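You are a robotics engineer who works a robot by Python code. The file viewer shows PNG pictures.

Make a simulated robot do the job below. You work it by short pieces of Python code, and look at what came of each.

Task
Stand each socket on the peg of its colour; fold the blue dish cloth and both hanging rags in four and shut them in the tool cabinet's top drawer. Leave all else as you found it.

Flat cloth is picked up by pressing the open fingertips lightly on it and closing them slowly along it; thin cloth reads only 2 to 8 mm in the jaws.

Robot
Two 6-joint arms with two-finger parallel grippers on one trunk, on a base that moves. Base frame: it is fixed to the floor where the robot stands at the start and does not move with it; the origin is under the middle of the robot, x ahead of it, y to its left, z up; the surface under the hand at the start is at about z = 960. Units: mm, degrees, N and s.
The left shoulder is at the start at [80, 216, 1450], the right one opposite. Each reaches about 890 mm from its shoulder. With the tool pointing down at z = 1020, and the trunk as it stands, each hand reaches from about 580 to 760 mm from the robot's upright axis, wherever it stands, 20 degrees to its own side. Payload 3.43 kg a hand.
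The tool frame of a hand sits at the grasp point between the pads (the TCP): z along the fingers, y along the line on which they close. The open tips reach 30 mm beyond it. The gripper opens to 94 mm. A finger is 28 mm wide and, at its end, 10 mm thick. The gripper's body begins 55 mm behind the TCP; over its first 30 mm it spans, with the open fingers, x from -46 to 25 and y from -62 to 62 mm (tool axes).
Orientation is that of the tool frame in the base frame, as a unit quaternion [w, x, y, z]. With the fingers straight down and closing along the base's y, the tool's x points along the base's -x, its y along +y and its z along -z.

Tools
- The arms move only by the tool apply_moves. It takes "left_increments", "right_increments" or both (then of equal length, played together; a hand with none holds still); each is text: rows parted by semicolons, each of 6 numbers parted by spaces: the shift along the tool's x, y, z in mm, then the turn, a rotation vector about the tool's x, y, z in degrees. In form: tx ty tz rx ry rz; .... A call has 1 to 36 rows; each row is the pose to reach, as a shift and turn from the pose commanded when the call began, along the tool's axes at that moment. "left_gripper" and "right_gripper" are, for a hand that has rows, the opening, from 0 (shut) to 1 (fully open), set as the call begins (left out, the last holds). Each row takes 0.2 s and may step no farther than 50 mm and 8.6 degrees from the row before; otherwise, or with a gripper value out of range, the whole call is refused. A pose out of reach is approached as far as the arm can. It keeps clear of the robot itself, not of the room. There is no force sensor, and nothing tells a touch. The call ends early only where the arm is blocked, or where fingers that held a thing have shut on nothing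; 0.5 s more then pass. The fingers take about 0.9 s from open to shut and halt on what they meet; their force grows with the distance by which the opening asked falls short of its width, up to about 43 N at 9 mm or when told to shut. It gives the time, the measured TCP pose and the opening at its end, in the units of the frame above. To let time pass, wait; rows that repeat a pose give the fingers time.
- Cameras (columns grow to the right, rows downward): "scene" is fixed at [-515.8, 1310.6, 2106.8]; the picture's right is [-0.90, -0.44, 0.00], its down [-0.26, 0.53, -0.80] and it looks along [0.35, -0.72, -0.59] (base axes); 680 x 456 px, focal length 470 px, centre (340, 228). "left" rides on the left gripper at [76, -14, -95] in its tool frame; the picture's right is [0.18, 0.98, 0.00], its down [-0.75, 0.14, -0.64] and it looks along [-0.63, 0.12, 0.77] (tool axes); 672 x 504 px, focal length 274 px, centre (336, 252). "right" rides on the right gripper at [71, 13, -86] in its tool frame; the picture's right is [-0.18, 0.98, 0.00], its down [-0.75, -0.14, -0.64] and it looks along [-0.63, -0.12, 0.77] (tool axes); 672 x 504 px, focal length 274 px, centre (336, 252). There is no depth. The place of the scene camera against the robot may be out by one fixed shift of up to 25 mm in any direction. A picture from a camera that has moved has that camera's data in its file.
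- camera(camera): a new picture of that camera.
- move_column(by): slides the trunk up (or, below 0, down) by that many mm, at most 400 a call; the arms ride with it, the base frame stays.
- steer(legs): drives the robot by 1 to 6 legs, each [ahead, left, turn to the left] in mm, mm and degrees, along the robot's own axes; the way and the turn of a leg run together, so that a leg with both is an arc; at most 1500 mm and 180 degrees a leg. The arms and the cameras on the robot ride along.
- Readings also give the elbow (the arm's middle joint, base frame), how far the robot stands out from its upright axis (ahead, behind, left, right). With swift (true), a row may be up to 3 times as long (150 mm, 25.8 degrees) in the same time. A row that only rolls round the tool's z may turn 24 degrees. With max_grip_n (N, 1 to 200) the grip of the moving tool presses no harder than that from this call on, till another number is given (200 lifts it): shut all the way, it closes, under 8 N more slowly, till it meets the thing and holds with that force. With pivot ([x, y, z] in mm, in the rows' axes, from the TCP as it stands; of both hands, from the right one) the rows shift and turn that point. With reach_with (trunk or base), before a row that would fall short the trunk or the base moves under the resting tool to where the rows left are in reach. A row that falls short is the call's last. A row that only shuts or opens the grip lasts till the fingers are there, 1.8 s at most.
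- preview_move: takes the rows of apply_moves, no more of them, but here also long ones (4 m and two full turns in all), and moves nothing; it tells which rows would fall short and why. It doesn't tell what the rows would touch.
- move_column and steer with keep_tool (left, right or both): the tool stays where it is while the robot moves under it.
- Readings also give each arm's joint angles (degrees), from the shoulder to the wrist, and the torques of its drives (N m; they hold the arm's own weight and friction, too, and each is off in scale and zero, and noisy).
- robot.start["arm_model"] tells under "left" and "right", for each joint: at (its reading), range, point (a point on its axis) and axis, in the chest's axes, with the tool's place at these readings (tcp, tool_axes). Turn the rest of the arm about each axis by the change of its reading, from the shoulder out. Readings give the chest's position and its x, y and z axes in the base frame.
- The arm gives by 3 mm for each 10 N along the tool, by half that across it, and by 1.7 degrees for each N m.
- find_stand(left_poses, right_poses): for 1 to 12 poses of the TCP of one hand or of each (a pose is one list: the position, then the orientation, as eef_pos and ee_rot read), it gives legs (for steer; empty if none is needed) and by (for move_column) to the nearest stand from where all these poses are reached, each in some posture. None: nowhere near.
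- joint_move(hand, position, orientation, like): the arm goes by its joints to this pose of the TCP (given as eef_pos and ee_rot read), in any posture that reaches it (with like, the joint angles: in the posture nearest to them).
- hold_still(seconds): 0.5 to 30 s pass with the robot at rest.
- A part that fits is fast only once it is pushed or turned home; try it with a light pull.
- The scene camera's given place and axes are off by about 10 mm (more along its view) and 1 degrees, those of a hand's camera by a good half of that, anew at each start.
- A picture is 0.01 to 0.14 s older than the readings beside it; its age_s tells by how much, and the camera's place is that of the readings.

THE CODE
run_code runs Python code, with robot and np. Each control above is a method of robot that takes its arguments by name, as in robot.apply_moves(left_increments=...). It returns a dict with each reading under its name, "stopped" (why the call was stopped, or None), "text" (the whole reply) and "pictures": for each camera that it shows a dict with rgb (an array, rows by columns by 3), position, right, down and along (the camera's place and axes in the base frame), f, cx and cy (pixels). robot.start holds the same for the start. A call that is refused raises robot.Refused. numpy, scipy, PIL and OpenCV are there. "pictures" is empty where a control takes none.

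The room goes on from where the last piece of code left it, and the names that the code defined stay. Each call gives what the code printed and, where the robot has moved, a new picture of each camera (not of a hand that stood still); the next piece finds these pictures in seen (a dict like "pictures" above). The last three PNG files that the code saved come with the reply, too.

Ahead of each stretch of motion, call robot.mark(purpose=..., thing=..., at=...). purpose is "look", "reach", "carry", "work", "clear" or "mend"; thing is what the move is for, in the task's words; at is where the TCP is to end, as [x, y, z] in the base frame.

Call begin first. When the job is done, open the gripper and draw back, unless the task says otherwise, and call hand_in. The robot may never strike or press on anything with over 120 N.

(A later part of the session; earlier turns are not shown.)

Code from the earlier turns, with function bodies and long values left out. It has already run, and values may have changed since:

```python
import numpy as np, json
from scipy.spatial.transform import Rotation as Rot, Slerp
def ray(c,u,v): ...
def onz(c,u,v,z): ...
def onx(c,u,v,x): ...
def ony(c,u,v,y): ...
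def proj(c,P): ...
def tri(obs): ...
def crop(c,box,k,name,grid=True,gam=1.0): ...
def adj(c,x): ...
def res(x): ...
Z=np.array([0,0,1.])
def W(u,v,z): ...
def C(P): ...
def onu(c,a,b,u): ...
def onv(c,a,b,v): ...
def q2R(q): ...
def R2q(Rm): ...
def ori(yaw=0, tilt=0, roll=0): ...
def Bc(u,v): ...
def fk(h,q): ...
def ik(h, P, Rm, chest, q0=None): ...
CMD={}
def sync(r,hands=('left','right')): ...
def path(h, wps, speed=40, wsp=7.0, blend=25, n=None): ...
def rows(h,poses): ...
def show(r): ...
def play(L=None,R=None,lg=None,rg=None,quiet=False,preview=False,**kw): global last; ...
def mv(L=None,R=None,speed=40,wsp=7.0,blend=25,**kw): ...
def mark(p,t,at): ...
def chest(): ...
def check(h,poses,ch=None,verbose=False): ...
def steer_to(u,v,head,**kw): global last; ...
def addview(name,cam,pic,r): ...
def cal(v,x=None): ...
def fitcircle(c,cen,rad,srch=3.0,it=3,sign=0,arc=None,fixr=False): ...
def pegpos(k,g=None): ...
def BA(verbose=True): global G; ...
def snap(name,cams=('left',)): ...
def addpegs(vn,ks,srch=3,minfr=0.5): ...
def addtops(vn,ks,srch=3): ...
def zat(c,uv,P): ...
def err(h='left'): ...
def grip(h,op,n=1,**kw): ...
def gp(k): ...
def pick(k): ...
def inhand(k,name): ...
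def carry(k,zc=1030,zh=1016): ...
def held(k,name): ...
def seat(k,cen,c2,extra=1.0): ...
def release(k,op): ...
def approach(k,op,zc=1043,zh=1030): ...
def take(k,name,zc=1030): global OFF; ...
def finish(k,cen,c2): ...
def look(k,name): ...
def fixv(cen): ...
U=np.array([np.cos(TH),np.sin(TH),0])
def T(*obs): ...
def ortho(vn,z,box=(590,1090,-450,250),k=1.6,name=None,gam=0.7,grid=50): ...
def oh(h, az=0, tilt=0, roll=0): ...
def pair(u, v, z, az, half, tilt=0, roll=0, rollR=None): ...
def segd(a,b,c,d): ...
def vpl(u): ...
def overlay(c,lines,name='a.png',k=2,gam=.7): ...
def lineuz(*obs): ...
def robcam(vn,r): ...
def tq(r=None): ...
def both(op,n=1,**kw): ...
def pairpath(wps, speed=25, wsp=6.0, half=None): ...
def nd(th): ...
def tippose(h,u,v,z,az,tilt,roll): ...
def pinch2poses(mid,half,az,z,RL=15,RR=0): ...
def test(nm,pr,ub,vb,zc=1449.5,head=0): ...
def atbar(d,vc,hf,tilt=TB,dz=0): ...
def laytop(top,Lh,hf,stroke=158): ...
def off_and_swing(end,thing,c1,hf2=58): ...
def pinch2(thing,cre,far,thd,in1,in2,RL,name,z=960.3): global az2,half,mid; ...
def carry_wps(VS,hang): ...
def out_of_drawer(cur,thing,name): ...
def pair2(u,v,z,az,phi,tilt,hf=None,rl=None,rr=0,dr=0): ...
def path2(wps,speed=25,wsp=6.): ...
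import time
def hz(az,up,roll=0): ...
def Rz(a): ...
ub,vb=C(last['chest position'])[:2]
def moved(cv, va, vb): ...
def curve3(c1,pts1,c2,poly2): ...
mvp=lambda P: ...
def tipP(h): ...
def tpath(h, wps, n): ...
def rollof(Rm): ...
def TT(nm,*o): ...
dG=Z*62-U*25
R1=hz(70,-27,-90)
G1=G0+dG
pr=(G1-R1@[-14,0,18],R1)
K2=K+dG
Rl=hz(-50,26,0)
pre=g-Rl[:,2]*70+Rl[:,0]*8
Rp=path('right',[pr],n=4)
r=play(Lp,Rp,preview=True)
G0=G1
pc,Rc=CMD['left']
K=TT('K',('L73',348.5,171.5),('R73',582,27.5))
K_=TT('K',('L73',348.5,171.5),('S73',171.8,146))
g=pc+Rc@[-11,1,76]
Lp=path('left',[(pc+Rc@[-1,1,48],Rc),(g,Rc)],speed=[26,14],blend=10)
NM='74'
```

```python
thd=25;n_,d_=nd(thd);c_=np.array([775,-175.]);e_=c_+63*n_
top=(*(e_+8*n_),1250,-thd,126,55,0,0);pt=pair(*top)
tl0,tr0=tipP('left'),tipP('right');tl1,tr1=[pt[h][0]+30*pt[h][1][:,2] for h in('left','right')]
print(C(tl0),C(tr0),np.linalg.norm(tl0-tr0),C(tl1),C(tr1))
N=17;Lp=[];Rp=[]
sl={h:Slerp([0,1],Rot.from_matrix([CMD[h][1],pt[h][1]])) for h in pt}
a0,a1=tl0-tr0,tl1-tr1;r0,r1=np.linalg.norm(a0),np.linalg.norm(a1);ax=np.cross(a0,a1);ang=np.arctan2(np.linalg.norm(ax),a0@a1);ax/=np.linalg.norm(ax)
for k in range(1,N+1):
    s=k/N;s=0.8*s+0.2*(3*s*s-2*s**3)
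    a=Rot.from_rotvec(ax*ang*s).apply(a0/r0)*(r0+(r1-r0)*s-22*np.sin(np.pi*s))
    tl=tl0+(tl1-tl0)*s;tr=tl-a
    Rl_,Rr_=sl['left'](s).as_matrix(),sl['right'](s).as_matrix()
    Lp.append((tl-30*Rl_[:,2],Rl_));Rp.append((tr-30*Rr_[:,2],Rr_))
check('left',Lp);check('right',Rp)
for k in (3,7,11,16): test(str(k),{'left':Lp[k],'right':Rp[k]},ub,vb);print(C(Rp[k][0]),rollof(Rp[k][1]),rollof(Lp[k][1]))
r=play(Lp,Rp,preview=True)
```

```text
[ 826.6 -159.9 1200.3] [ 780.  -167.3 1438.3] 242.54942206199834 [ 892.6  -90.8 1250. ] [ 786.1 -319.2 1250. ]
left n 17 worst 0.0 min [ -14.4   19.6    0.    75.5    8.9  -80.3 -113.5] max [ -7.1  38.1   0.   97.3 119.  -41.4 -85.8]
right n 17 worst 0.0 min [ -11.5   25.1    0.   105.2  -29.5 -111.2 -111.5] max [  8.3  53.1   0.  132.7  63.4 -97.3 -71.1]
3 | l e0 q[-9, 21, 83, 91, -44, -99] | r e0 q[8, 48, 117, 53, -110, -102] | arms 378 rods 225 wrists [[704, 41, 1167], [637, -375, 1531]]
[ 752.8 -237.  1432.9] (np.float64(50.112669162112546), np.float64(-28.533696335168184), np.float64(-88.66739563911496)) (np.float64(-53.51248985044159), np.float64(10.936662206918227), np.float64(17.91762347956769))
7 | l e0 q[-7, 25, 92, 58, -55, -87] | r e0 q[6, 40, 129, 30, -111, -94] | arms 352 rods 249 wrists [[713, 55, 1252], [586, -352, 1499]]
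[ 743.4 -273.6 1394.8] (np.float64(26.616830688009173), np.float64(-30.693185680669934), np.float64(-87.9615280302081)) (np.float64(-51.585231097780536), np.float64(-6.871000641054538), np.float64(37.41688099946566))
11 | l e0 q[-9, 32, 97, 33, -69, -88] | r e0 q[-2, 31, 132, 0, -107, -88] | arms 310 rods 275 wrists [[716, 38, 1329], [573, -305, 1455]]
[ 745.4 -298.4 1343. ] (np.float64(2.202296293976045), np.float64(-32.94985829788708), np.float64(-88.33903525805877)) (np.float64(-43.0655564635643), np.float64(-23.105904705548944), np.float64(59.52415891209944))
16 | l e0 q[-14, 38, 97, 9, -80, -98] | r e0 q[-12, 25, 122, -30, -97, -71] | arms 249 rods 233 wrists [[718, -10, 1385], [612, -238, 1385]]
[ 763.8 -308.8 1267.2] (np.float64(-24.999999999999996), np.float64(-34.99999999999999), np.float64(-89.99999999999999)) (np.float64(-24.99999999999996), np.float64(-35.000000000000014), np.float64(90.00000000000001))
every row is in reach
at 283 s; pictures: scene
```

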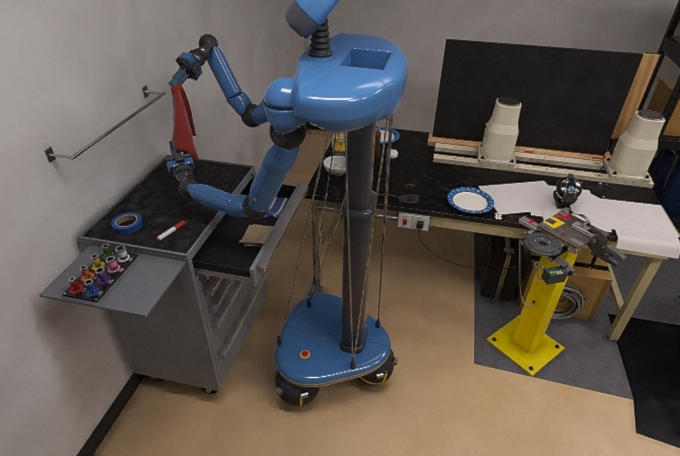

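```python
top=(*(e_+8*n_),1250,-thd,122,55,0,0);pt=pair(*top)
tl1,tr1=[pt[h][0]+30*pt[h][1][:,2] for h in('left','right')]
Lp=[];Rp=[];a1=tl1-tr1;r1=np.linalg.norm(a1)
for k in range(1,N+1):
    s=k/N;s=0.8*s+0.2*(3*s*s-2*s**3)
    a=Rot.from_rotvec(ax*ang*s).apply(a0/r0)*(r0+(r1-r0)*s-18*np.sin(np.pi*s))
    tl=tl0+(tl1-tl0)*s;tr=tl-a
    Rl_,Rr_=sl['left'](s).as_matrix(),sl['right'](s).as_matrix()
    Lp.append((tl-30*Rl_[:,2],Rl_));Rp.append((tr-30*Rr_[:,2],Rr_))
mark('mend','red rag',Lp[-1][0]);play(Lp,Rp)
time.sleep(1.5)
NM='75';snap(NM,('left','right','scene'))
crop(cal('S75'),(110,100,250,220),8,'c.png',gam=0.6)
```

```text
l uvz [ 869.2  -85.7 1267.8] err [ 0.6 -1.7  0.6] [ 0.2 -0.2  0.1] open 6.0 q [-15.1, 38.1, 0.0, 96.8, 8.0, -80.3, -97.3]
r uvz [ 764.8 -305.1 1266.6] err [-0.7  0.1 -0.6] [-0.  -0.1  0.1] open 5.3 q [-12.0, 25.2, 0.0, 122.1, -29.7, -97.3, -70.8]
t 287.3 stopped None chest [ 150.3 -100.4 1449.6] 12.9
at 291 s; pictures: scene, right, left, c.png
```

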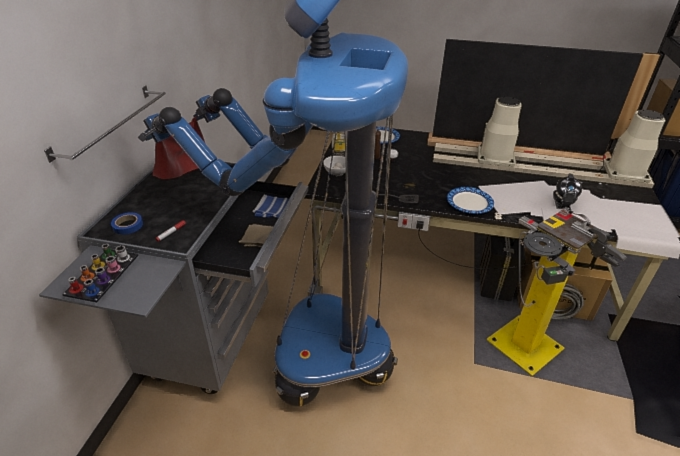

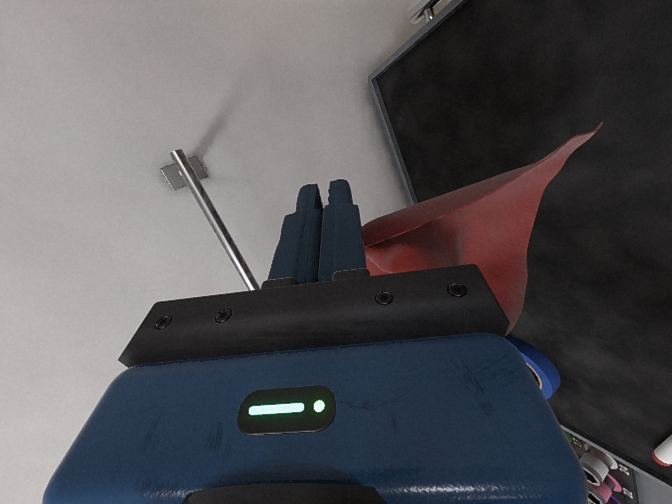

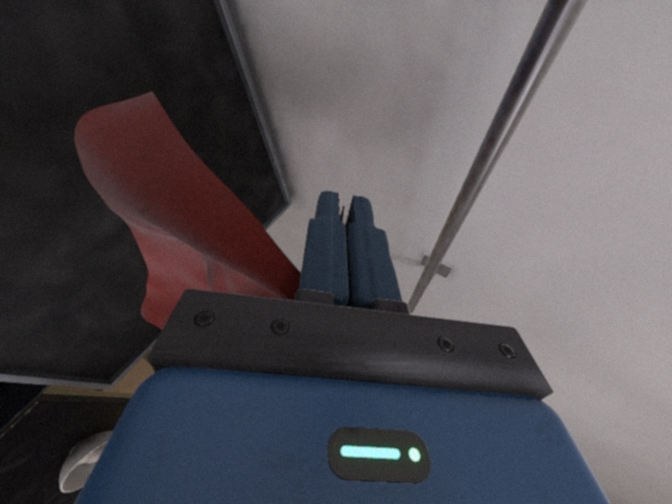

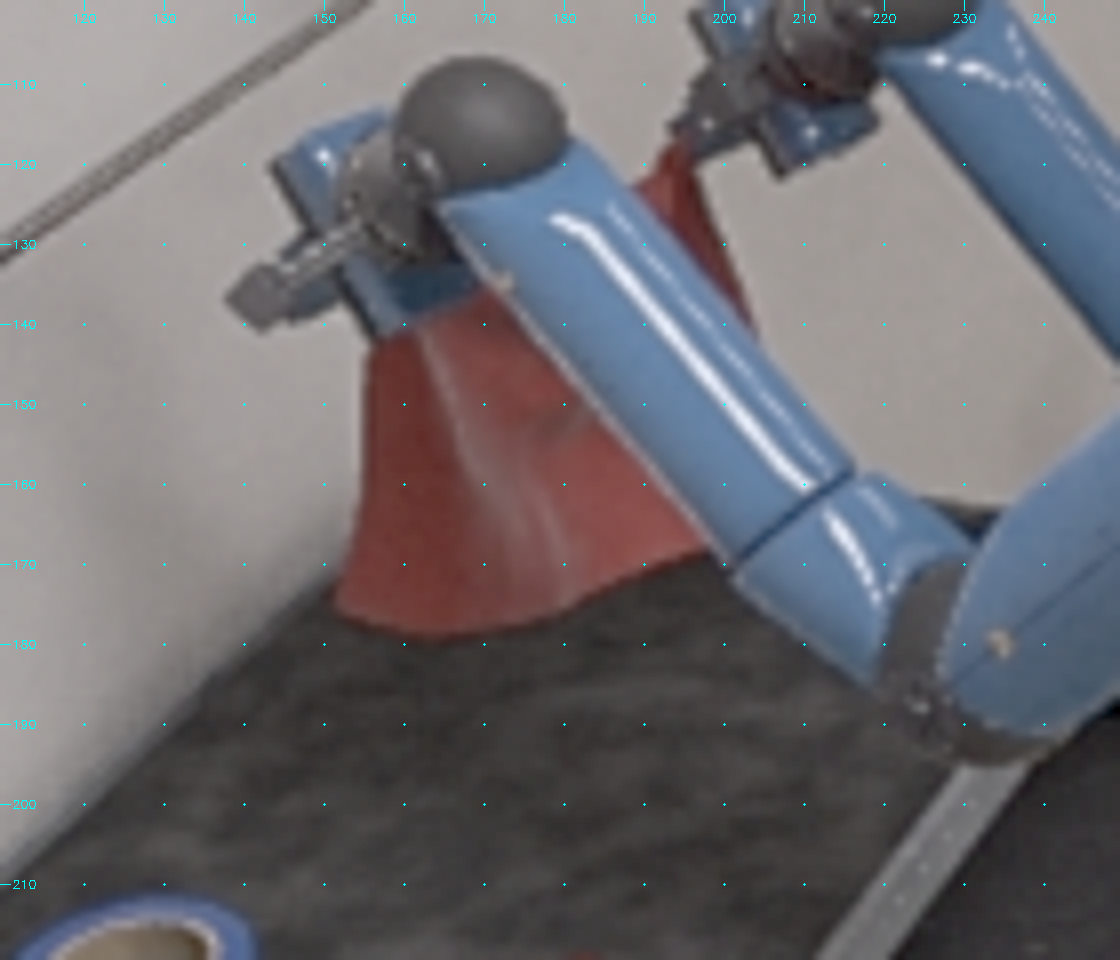

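```python
def nd_(P): q=C(P);return np.round([(q[:2]-e_)@n_,(q[:2]-e_)@d_,q[2]])
G0=tipP('left');BL=TT('BL',('L75',152,92),('S75',151,175.5));print(nd_(BL))
pc,Rc=CMD['left']
lo=curve3(cal('L75'),[(120,101),(90,111),(75,130),(82,170),(105,205),(130,230),(147,265)],cal('S75'),[(151,175.5),(156,178),(163,179.7),(172,178.5),(180,175.7),(188,171.5),(197,168.7)])
print([nd_(p).tolist() for p in lo])
zb=BL[2]
print('R',[nd_(onz(cal('R75'),*p,zb)).tolist() for p in((603,122),(575,150),(547,185),(530,240),(523,300),(510,332))])
print('L',[nd_(onz(cal('L75'),*p,zb)).tolist() for p in((152,92),(90,111),(75,130),(82,170),(105,205),(130,230),(147,265),(141,313))])
print(nd_(tipP('left')),nd_(tipP('right')))
crop(cal('R75'),(340,90,640,360),4,'a.png',gam=0.6);crop(cal('L75'),(50,70,350,340),4,'b.png',gam=0.6)
```

```text
BL [ 897.4  -72.3 1084.9] [ 0.7 -3.1  0.5 -0.1] dist 167 {'L': [153.0, 89.0], 'R': [465.0, 324.0], 'S': [152.0, 175.0]}
[   5.  145. 1085.]
(120, 101) [157. 178.] 0.2 [ 876.7  -73.  1074.2] tool [  13.5 -156.6  112.8]
(90, 111) [160. 179.] 0.3 [ 857.   -68.9 1075.2] tool [   8.8 -167.    96.3]
(75, 130) [165. 179.] 0.4 [ 842.1  -75.3 1071.7] tool [  -3.3 -176.1   89.4]
(82, 170) [172. 179.] 0.3 [ 826.7 -101.6 1063.2] tool [ -33.6 -184.6   92. ]
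(105, 205) [179. 176.] 0.3 [ 817.8 -138.8 1054.1] tool [ -71.1 -187.8  103.4]
(130, 230) [184. 173.] 0.2 [ 814.3 -179.5 1044.9] tool [-109.4 -187.2  120.2]
(147, 265) [194. 169.] 0.0 [ 796.1 -234.9 1036.1] tool [-167.4 -190.5  130.9]
[[-14.0, 135.0, 1074.0], [-34.0, 131.0, 1075.0], [-44.0, 119.0, 1072.0], [-47.0, 88.0, 1063.0], [-40.0, 51.0, 1054.0], [-25.0, 13.0, 1045.0], [-19.0, -45.0, 1036.0]]
R [[-55.0, -127.0, 1085.0], [-46.0, -108.0, 1085.0], [-37.0, -79.0, 1085.0], [-38.0, -26.0, 1085.0], [-49.0, 46.0, 1085.0], [-49.0, 103.0, 1085.0]]
L [[4.0, 143.0, 1085.0], [-37.0, 134.0, 1085.0], [-48.0, 124.0, 1085.0], [-53.0, 98.0, 1085.0], [-48.0, 69.0, 1085.0], [-38.0, 41.0, 1085.0], [-35.0, -1.0, 1085.0], [-54.0, -56.0, 1085.0]]
[   8.  122. 1250.] [   8. -122. 1250.]
at 291 s; pictures: a.png, b.png
```

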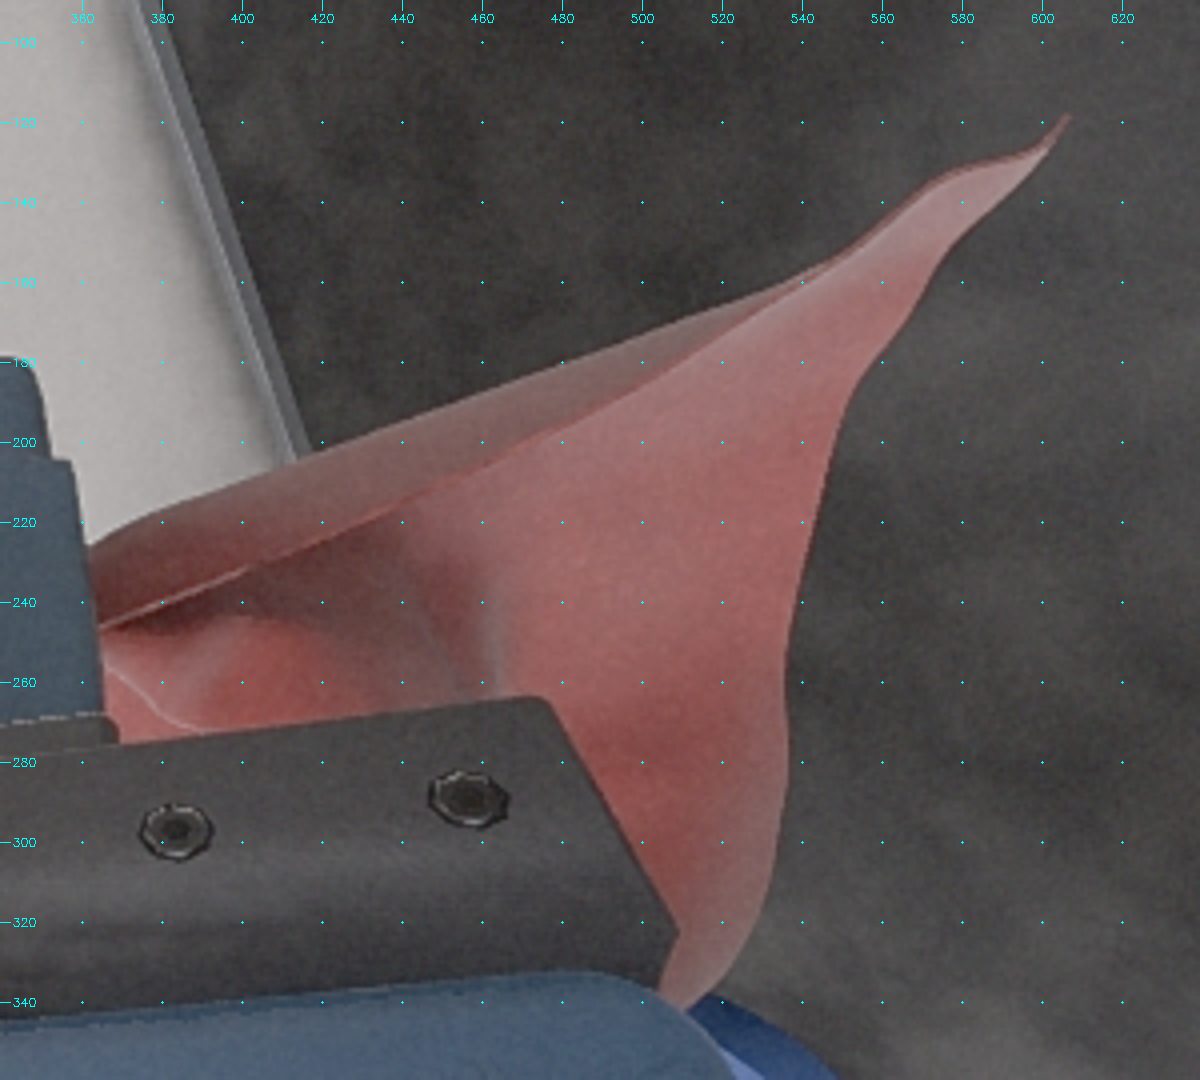

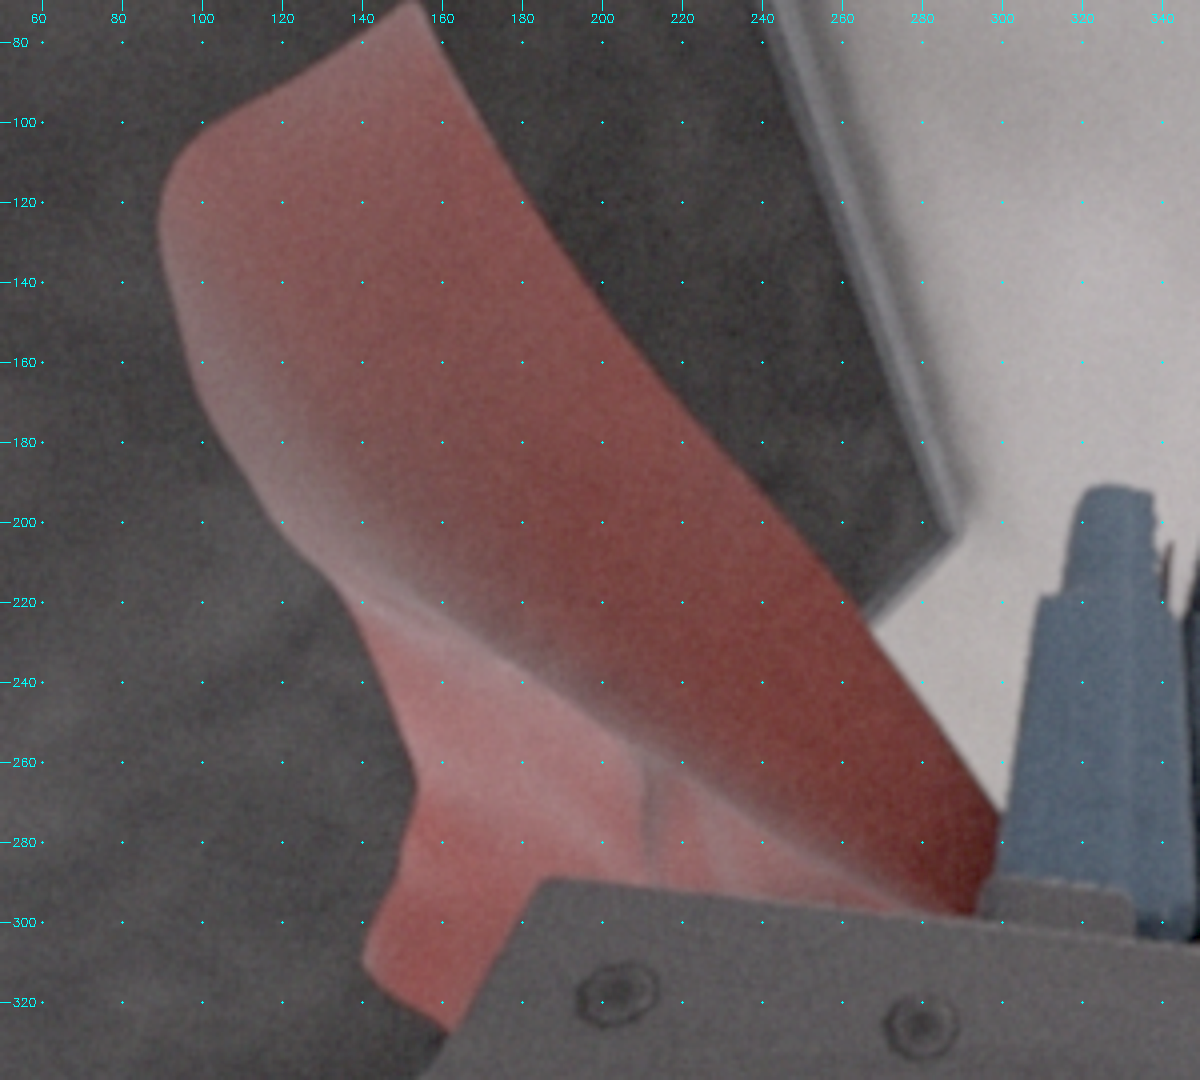

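```python
print(nd_(TT('BL',('L75',153,69),('S75',151,175.5))))
time.sleep(2)
NM='76';snap(NM,('left','right','scene'))
crop(cal('R76'),(340,90,640,360),4,'a.png',gam=0.6);crop(cal('L76'),(50,50,350,340),4,'b.png',gam=0.6);crop(cal('S76'),(130,105,230,190),11,'c.png',gam=0.6)
```

```text
BL [ 899.7  -63.7 1088.4] [-2.6  7.  -1.3  0.1] dist 165 {'L': [150.0, 76.0], 'R': [463.0, 330.0], 'S': [150.0, 176.0]}
[   3.  154. 1088.]
at 294 s; pictures: a.png, b.png, c.png
```

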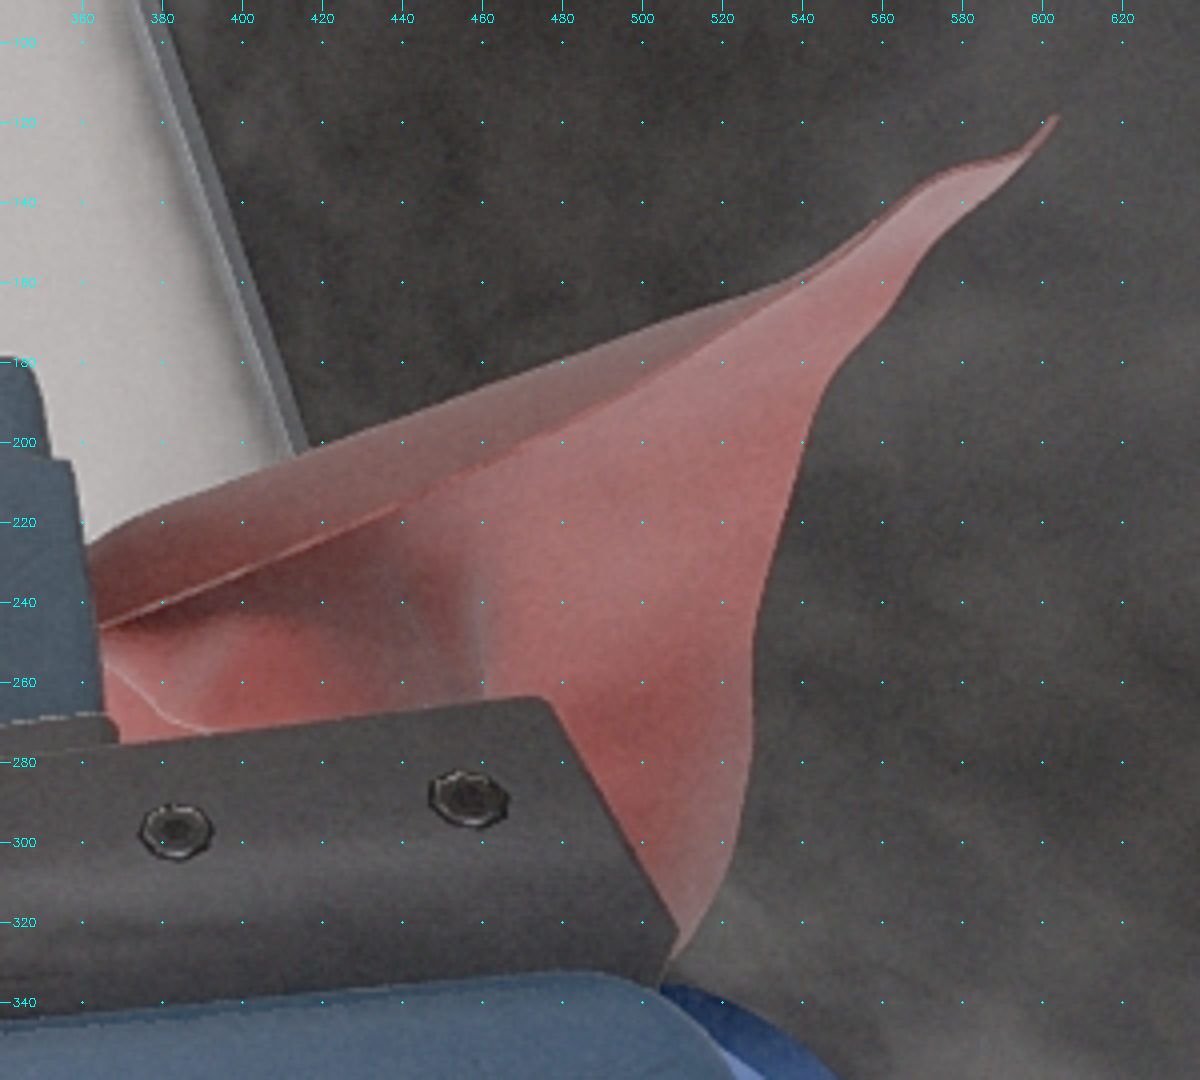

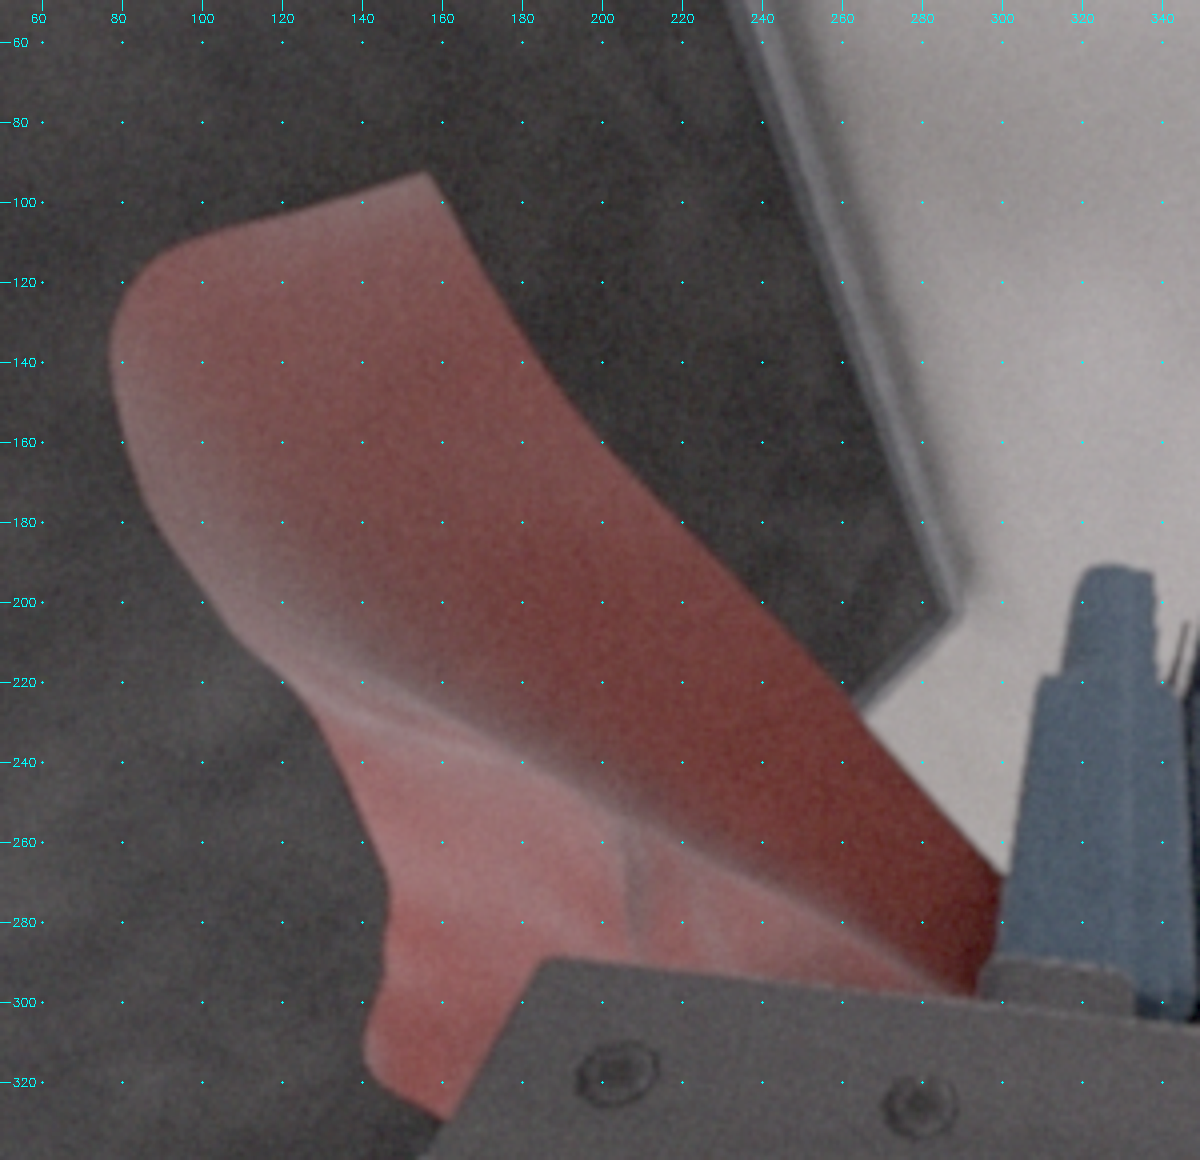

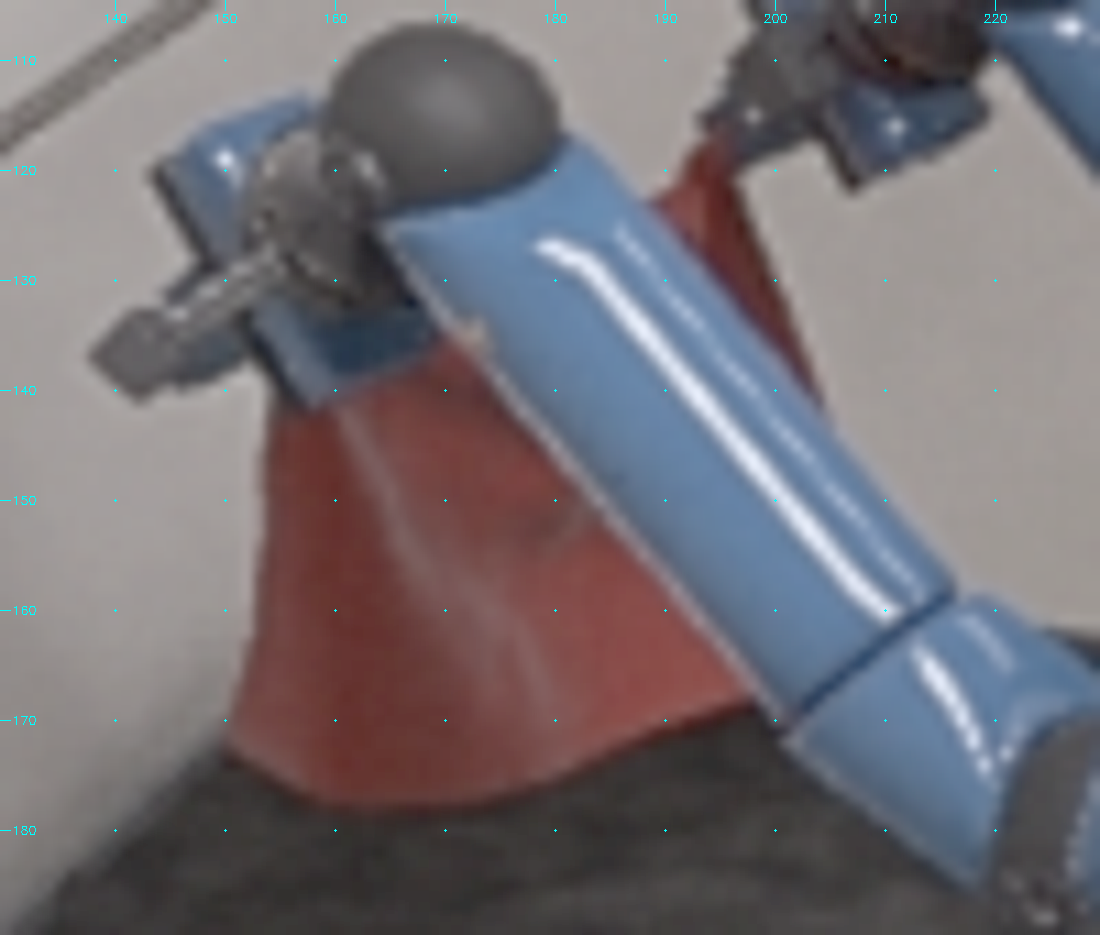

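```python
def nw(n,d,z,hf=123,tilt=58): return (*(e_+n*n_+d*d_),z,-thd,hf,tilt,0,0)
wp=[top,nw(50,-14,1195),nw(46,-18,1168),nw(-5,-18,1118),nw(-85,-18,1062),nw(-160,-18,1030),nw(-212,-18,1022)]
Lp,Rp=pairpath(wp,speed=[18,12,18,22,22,16])
check('left',Lp);check('right',Rp)
test('e',{'left':Lp[-1],'right':Rp[-1]},ub,vb)
r=play(Lp,Rp,preview=True);assert 'every row' in r['text']
mark('mend','red rag',Lp[-1][0]);play(Lp,Rp)
time.sleep(0.7)
NM='77';snap(NM,('left','right','scene'))
bx=(600,960,-420,40)
ortho('L77',964,box=bx,k=2,name='a.png',grid=50);ortho('R77',964,box=bx,k=2,name='b.png',grid=50);crop(cal('S77'),(120,150,260,240),8,'c.png',gam=0.6)
```

```text
left n 22 worst 0.0 min [ -17.1  -11.5    0.    84.9    7.6  -76.5 -108.5] max [-10.   37.5   0.  118.8  16.4 -51.4 -97.4]
right n 22 worst 0.0 min [-43.4 -18.8   0.  113.9 -52.9 -93.6 -69.8] max [ -7.3  23.8   0.  124.8 -27.4 -71.9 -25.2]
e | l e0 q[-10, -11, 119, 16, -51, -109] | r e0 q[-43, -19, 125, -53, -81, -25] | arms 238 rods 109 wrists [[504, 67, 1147], [400, -156, 1147]]
every row is in reach
l uvz [ 660.6   -6.9 1039. ] err [-0.6 -0.7  1.1] [0.2 0.1 0. ] open 6.0 q [-10.3, -11.4, 0.0, 119.0, 15.6, -51.7, -107.9]
r uvz [ 557.1 -227.5 1036.8] err [-0.2  1.6 -1.1] [ 0.  -0.  -0.3] open 5.5 q [-43.6, -18.5, 0.0, 124.4, -53.1, -81.4, -24.8]
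t 302.5 stopped None chest [ 149.  -100.1 1449.6] 12.9
at 305 s; pictures: scene, right, left, a.png, b.png, c.png
```

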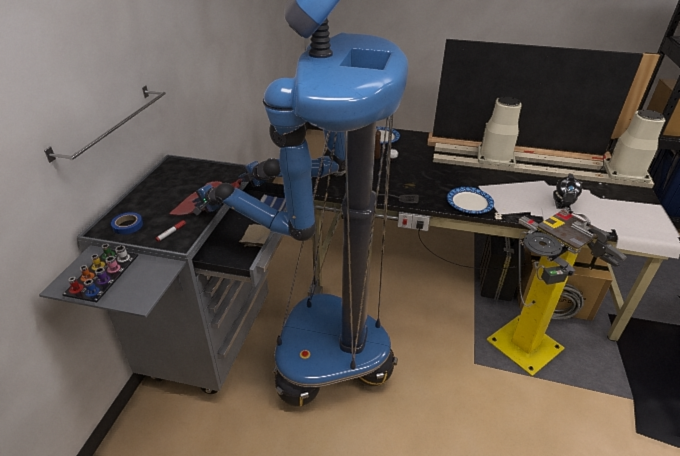

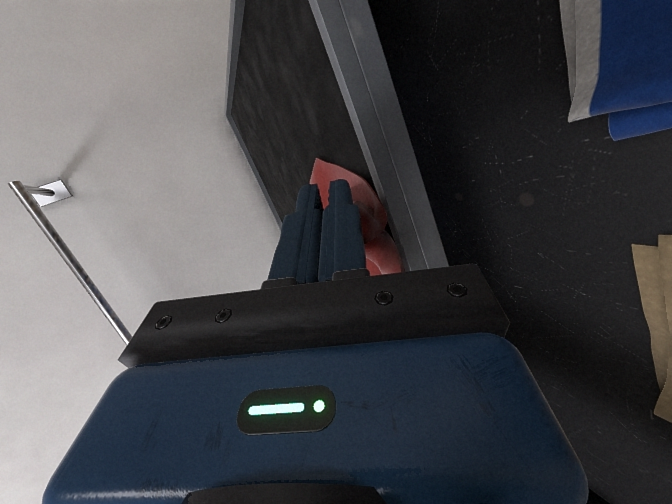

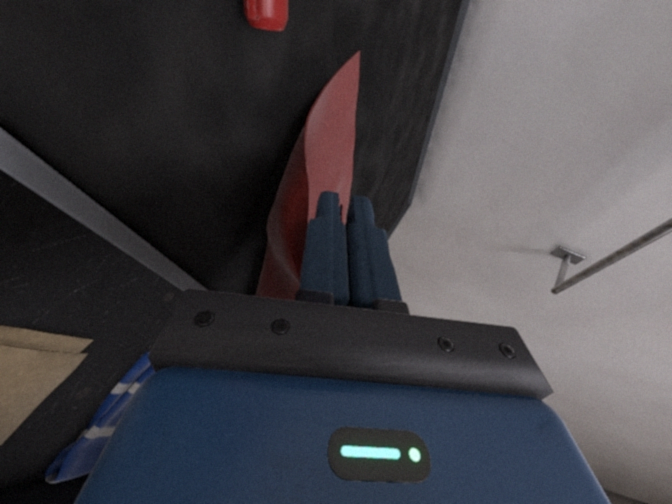

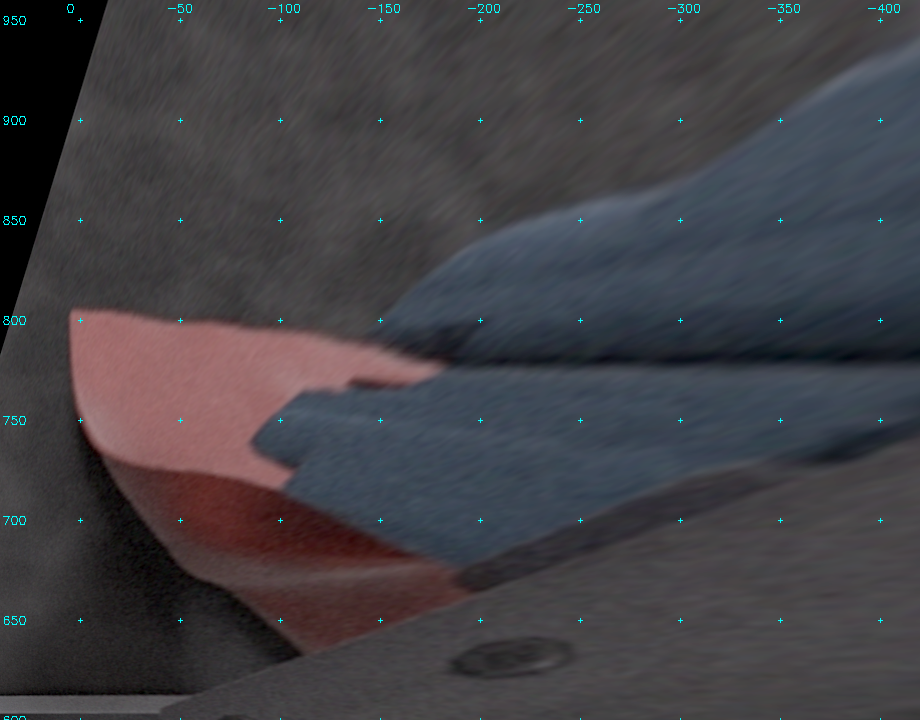

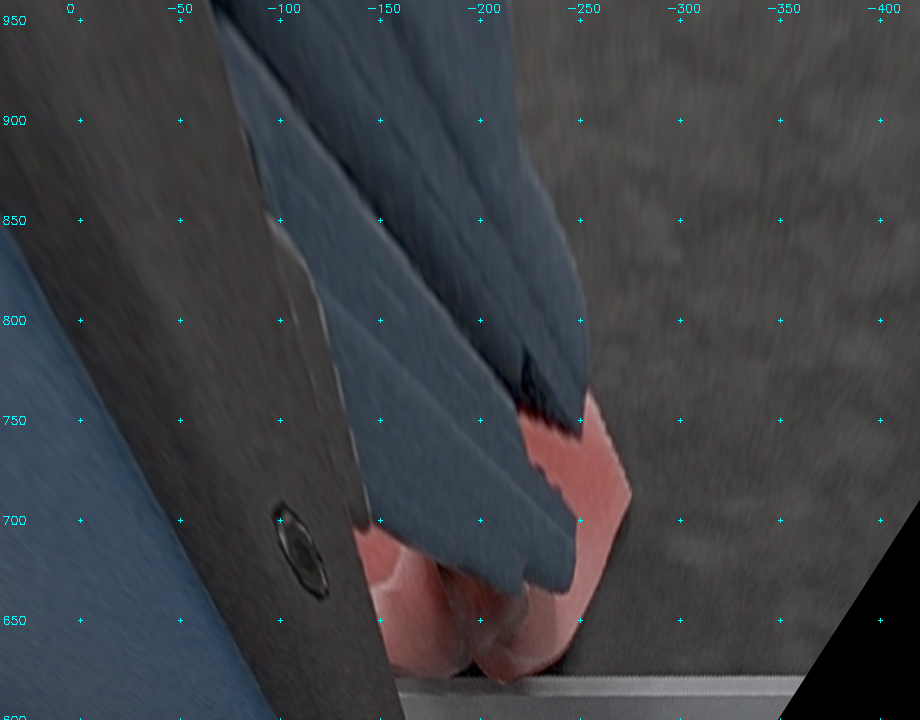

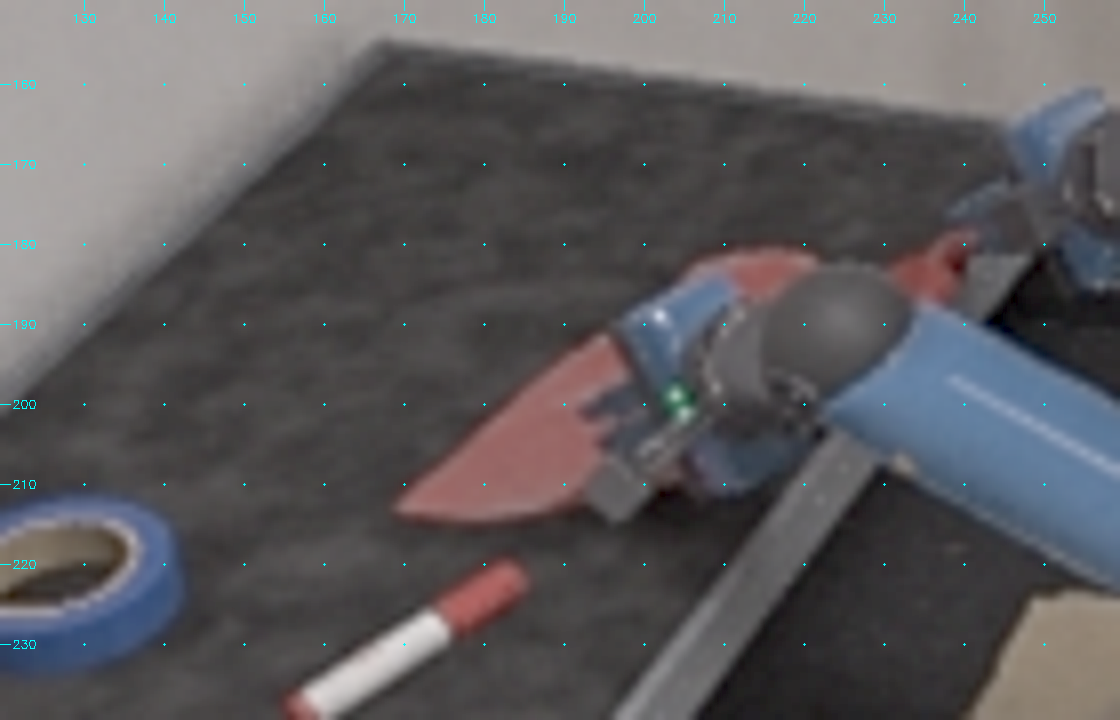

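```python
wp=[wp[-1],nw(-150,-22,1075,122,64),nw(-50,-32,1160,122,74),nw(40,-42,1205,122,82),nw(76,-45,1190,122,84),nw(70,-45,1160,122,84),nw(20,-45,1115,122,84),nw(-45,-45,1075,122,82),nw(-105,-45,1058,122,80)]
Lp,Rp=pairpath(wp,speed=[28,32,26,15,12,18,20,15])
check('left',Lp);check('right',Rp)
for k in (10,14,len(Lp)-1): test(str(k),{'left':Lp[k],'right':Rp[k]},ub,vb)
print(max(C(p+r_@[x,y,-60])[0] for p,r_ in Lp for x in(-46,25) for y in(-62,62)),max(C(p+r_@[82,-18,-102])[0] for p,r_ in Lp))
r=play(Lp,Rp,preview=True);assert 'every row' in r['text']
mark('mend','red rag',Lp[-1][0]);play(Lp,Rp)
time.sleep(0.7)
NM='78';snap(NM,('left','right','scene'))
bx=(600,1000,-440,40)
ortho('L78',964,box=bx,k=2,name='a.png',grid=50);ortho('R78',964,box=bx,k=2,name='b.png',grid=50);crop(cal('S78'),(120,140,260,230),8,'c.png',gam=0.6)
```

```text
left n 28 worst 0.0 min [ -20.1   -8.4    0.    76.3   10.1  -51.3 -111.5] max [-11.2  29.    0.  118.   21.5 -17.7 -99.2]
right n 28 worst 0.0 min [-39.2 -17.4   0.  106.8 -71.  -78.5 -54.7] max [ -4.5   8.3   0.  127.2 -42.9 -40.3 -18. ]
10 | l e0 q[-19, 25, 89, 10, -33, -99] | r e0 q[-7, 6, 117, -43, -51, -55] | arms 243 rods 150 wrists [[692, -48, 1234], [589, -269, 1234]]
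14 | l e0 q[-20, 28, 77, 13, -22, -103] | r e0 q[-5, 8, 108, -47, -43, -49] | arms 243 rods 159 wrists [[719, -64, 1197], [615, -285, 1197]]
27 | l e0 q[-18, -2, 100, 22, -20, -112] | r e0 q[-25, -17, 115, -71, -53, -18] | arms 242 rods 119 wrists [[560, 10, 1099], [457, -211, 1099]]
866.5040078364809 845.0709974700079
every row is in reach
l uvz [ 742.6  -75.4 1063.7] err [-0.1 -0.4  0.5] [0.3 0.1 0.3] open 6.0 q [-18.0, -1.6, 0.0, 100.8, 19.3, -20.5, -109.7]
r uvz [ 639.8 -296.  1062. ] err [ 0.2  0.1 -1.2] [ 0.1 -0.5 -0. ] open 5.5 q [-24.9, -16.9, 0.0, 114.3, -71.9, -52.6, -16.9]
t 310.9 stopped None chest [ 150.1 -100.3 1449.6] 12.9
at 313 s; pictures: scene, right, left, a.png, b.png, c.png
```

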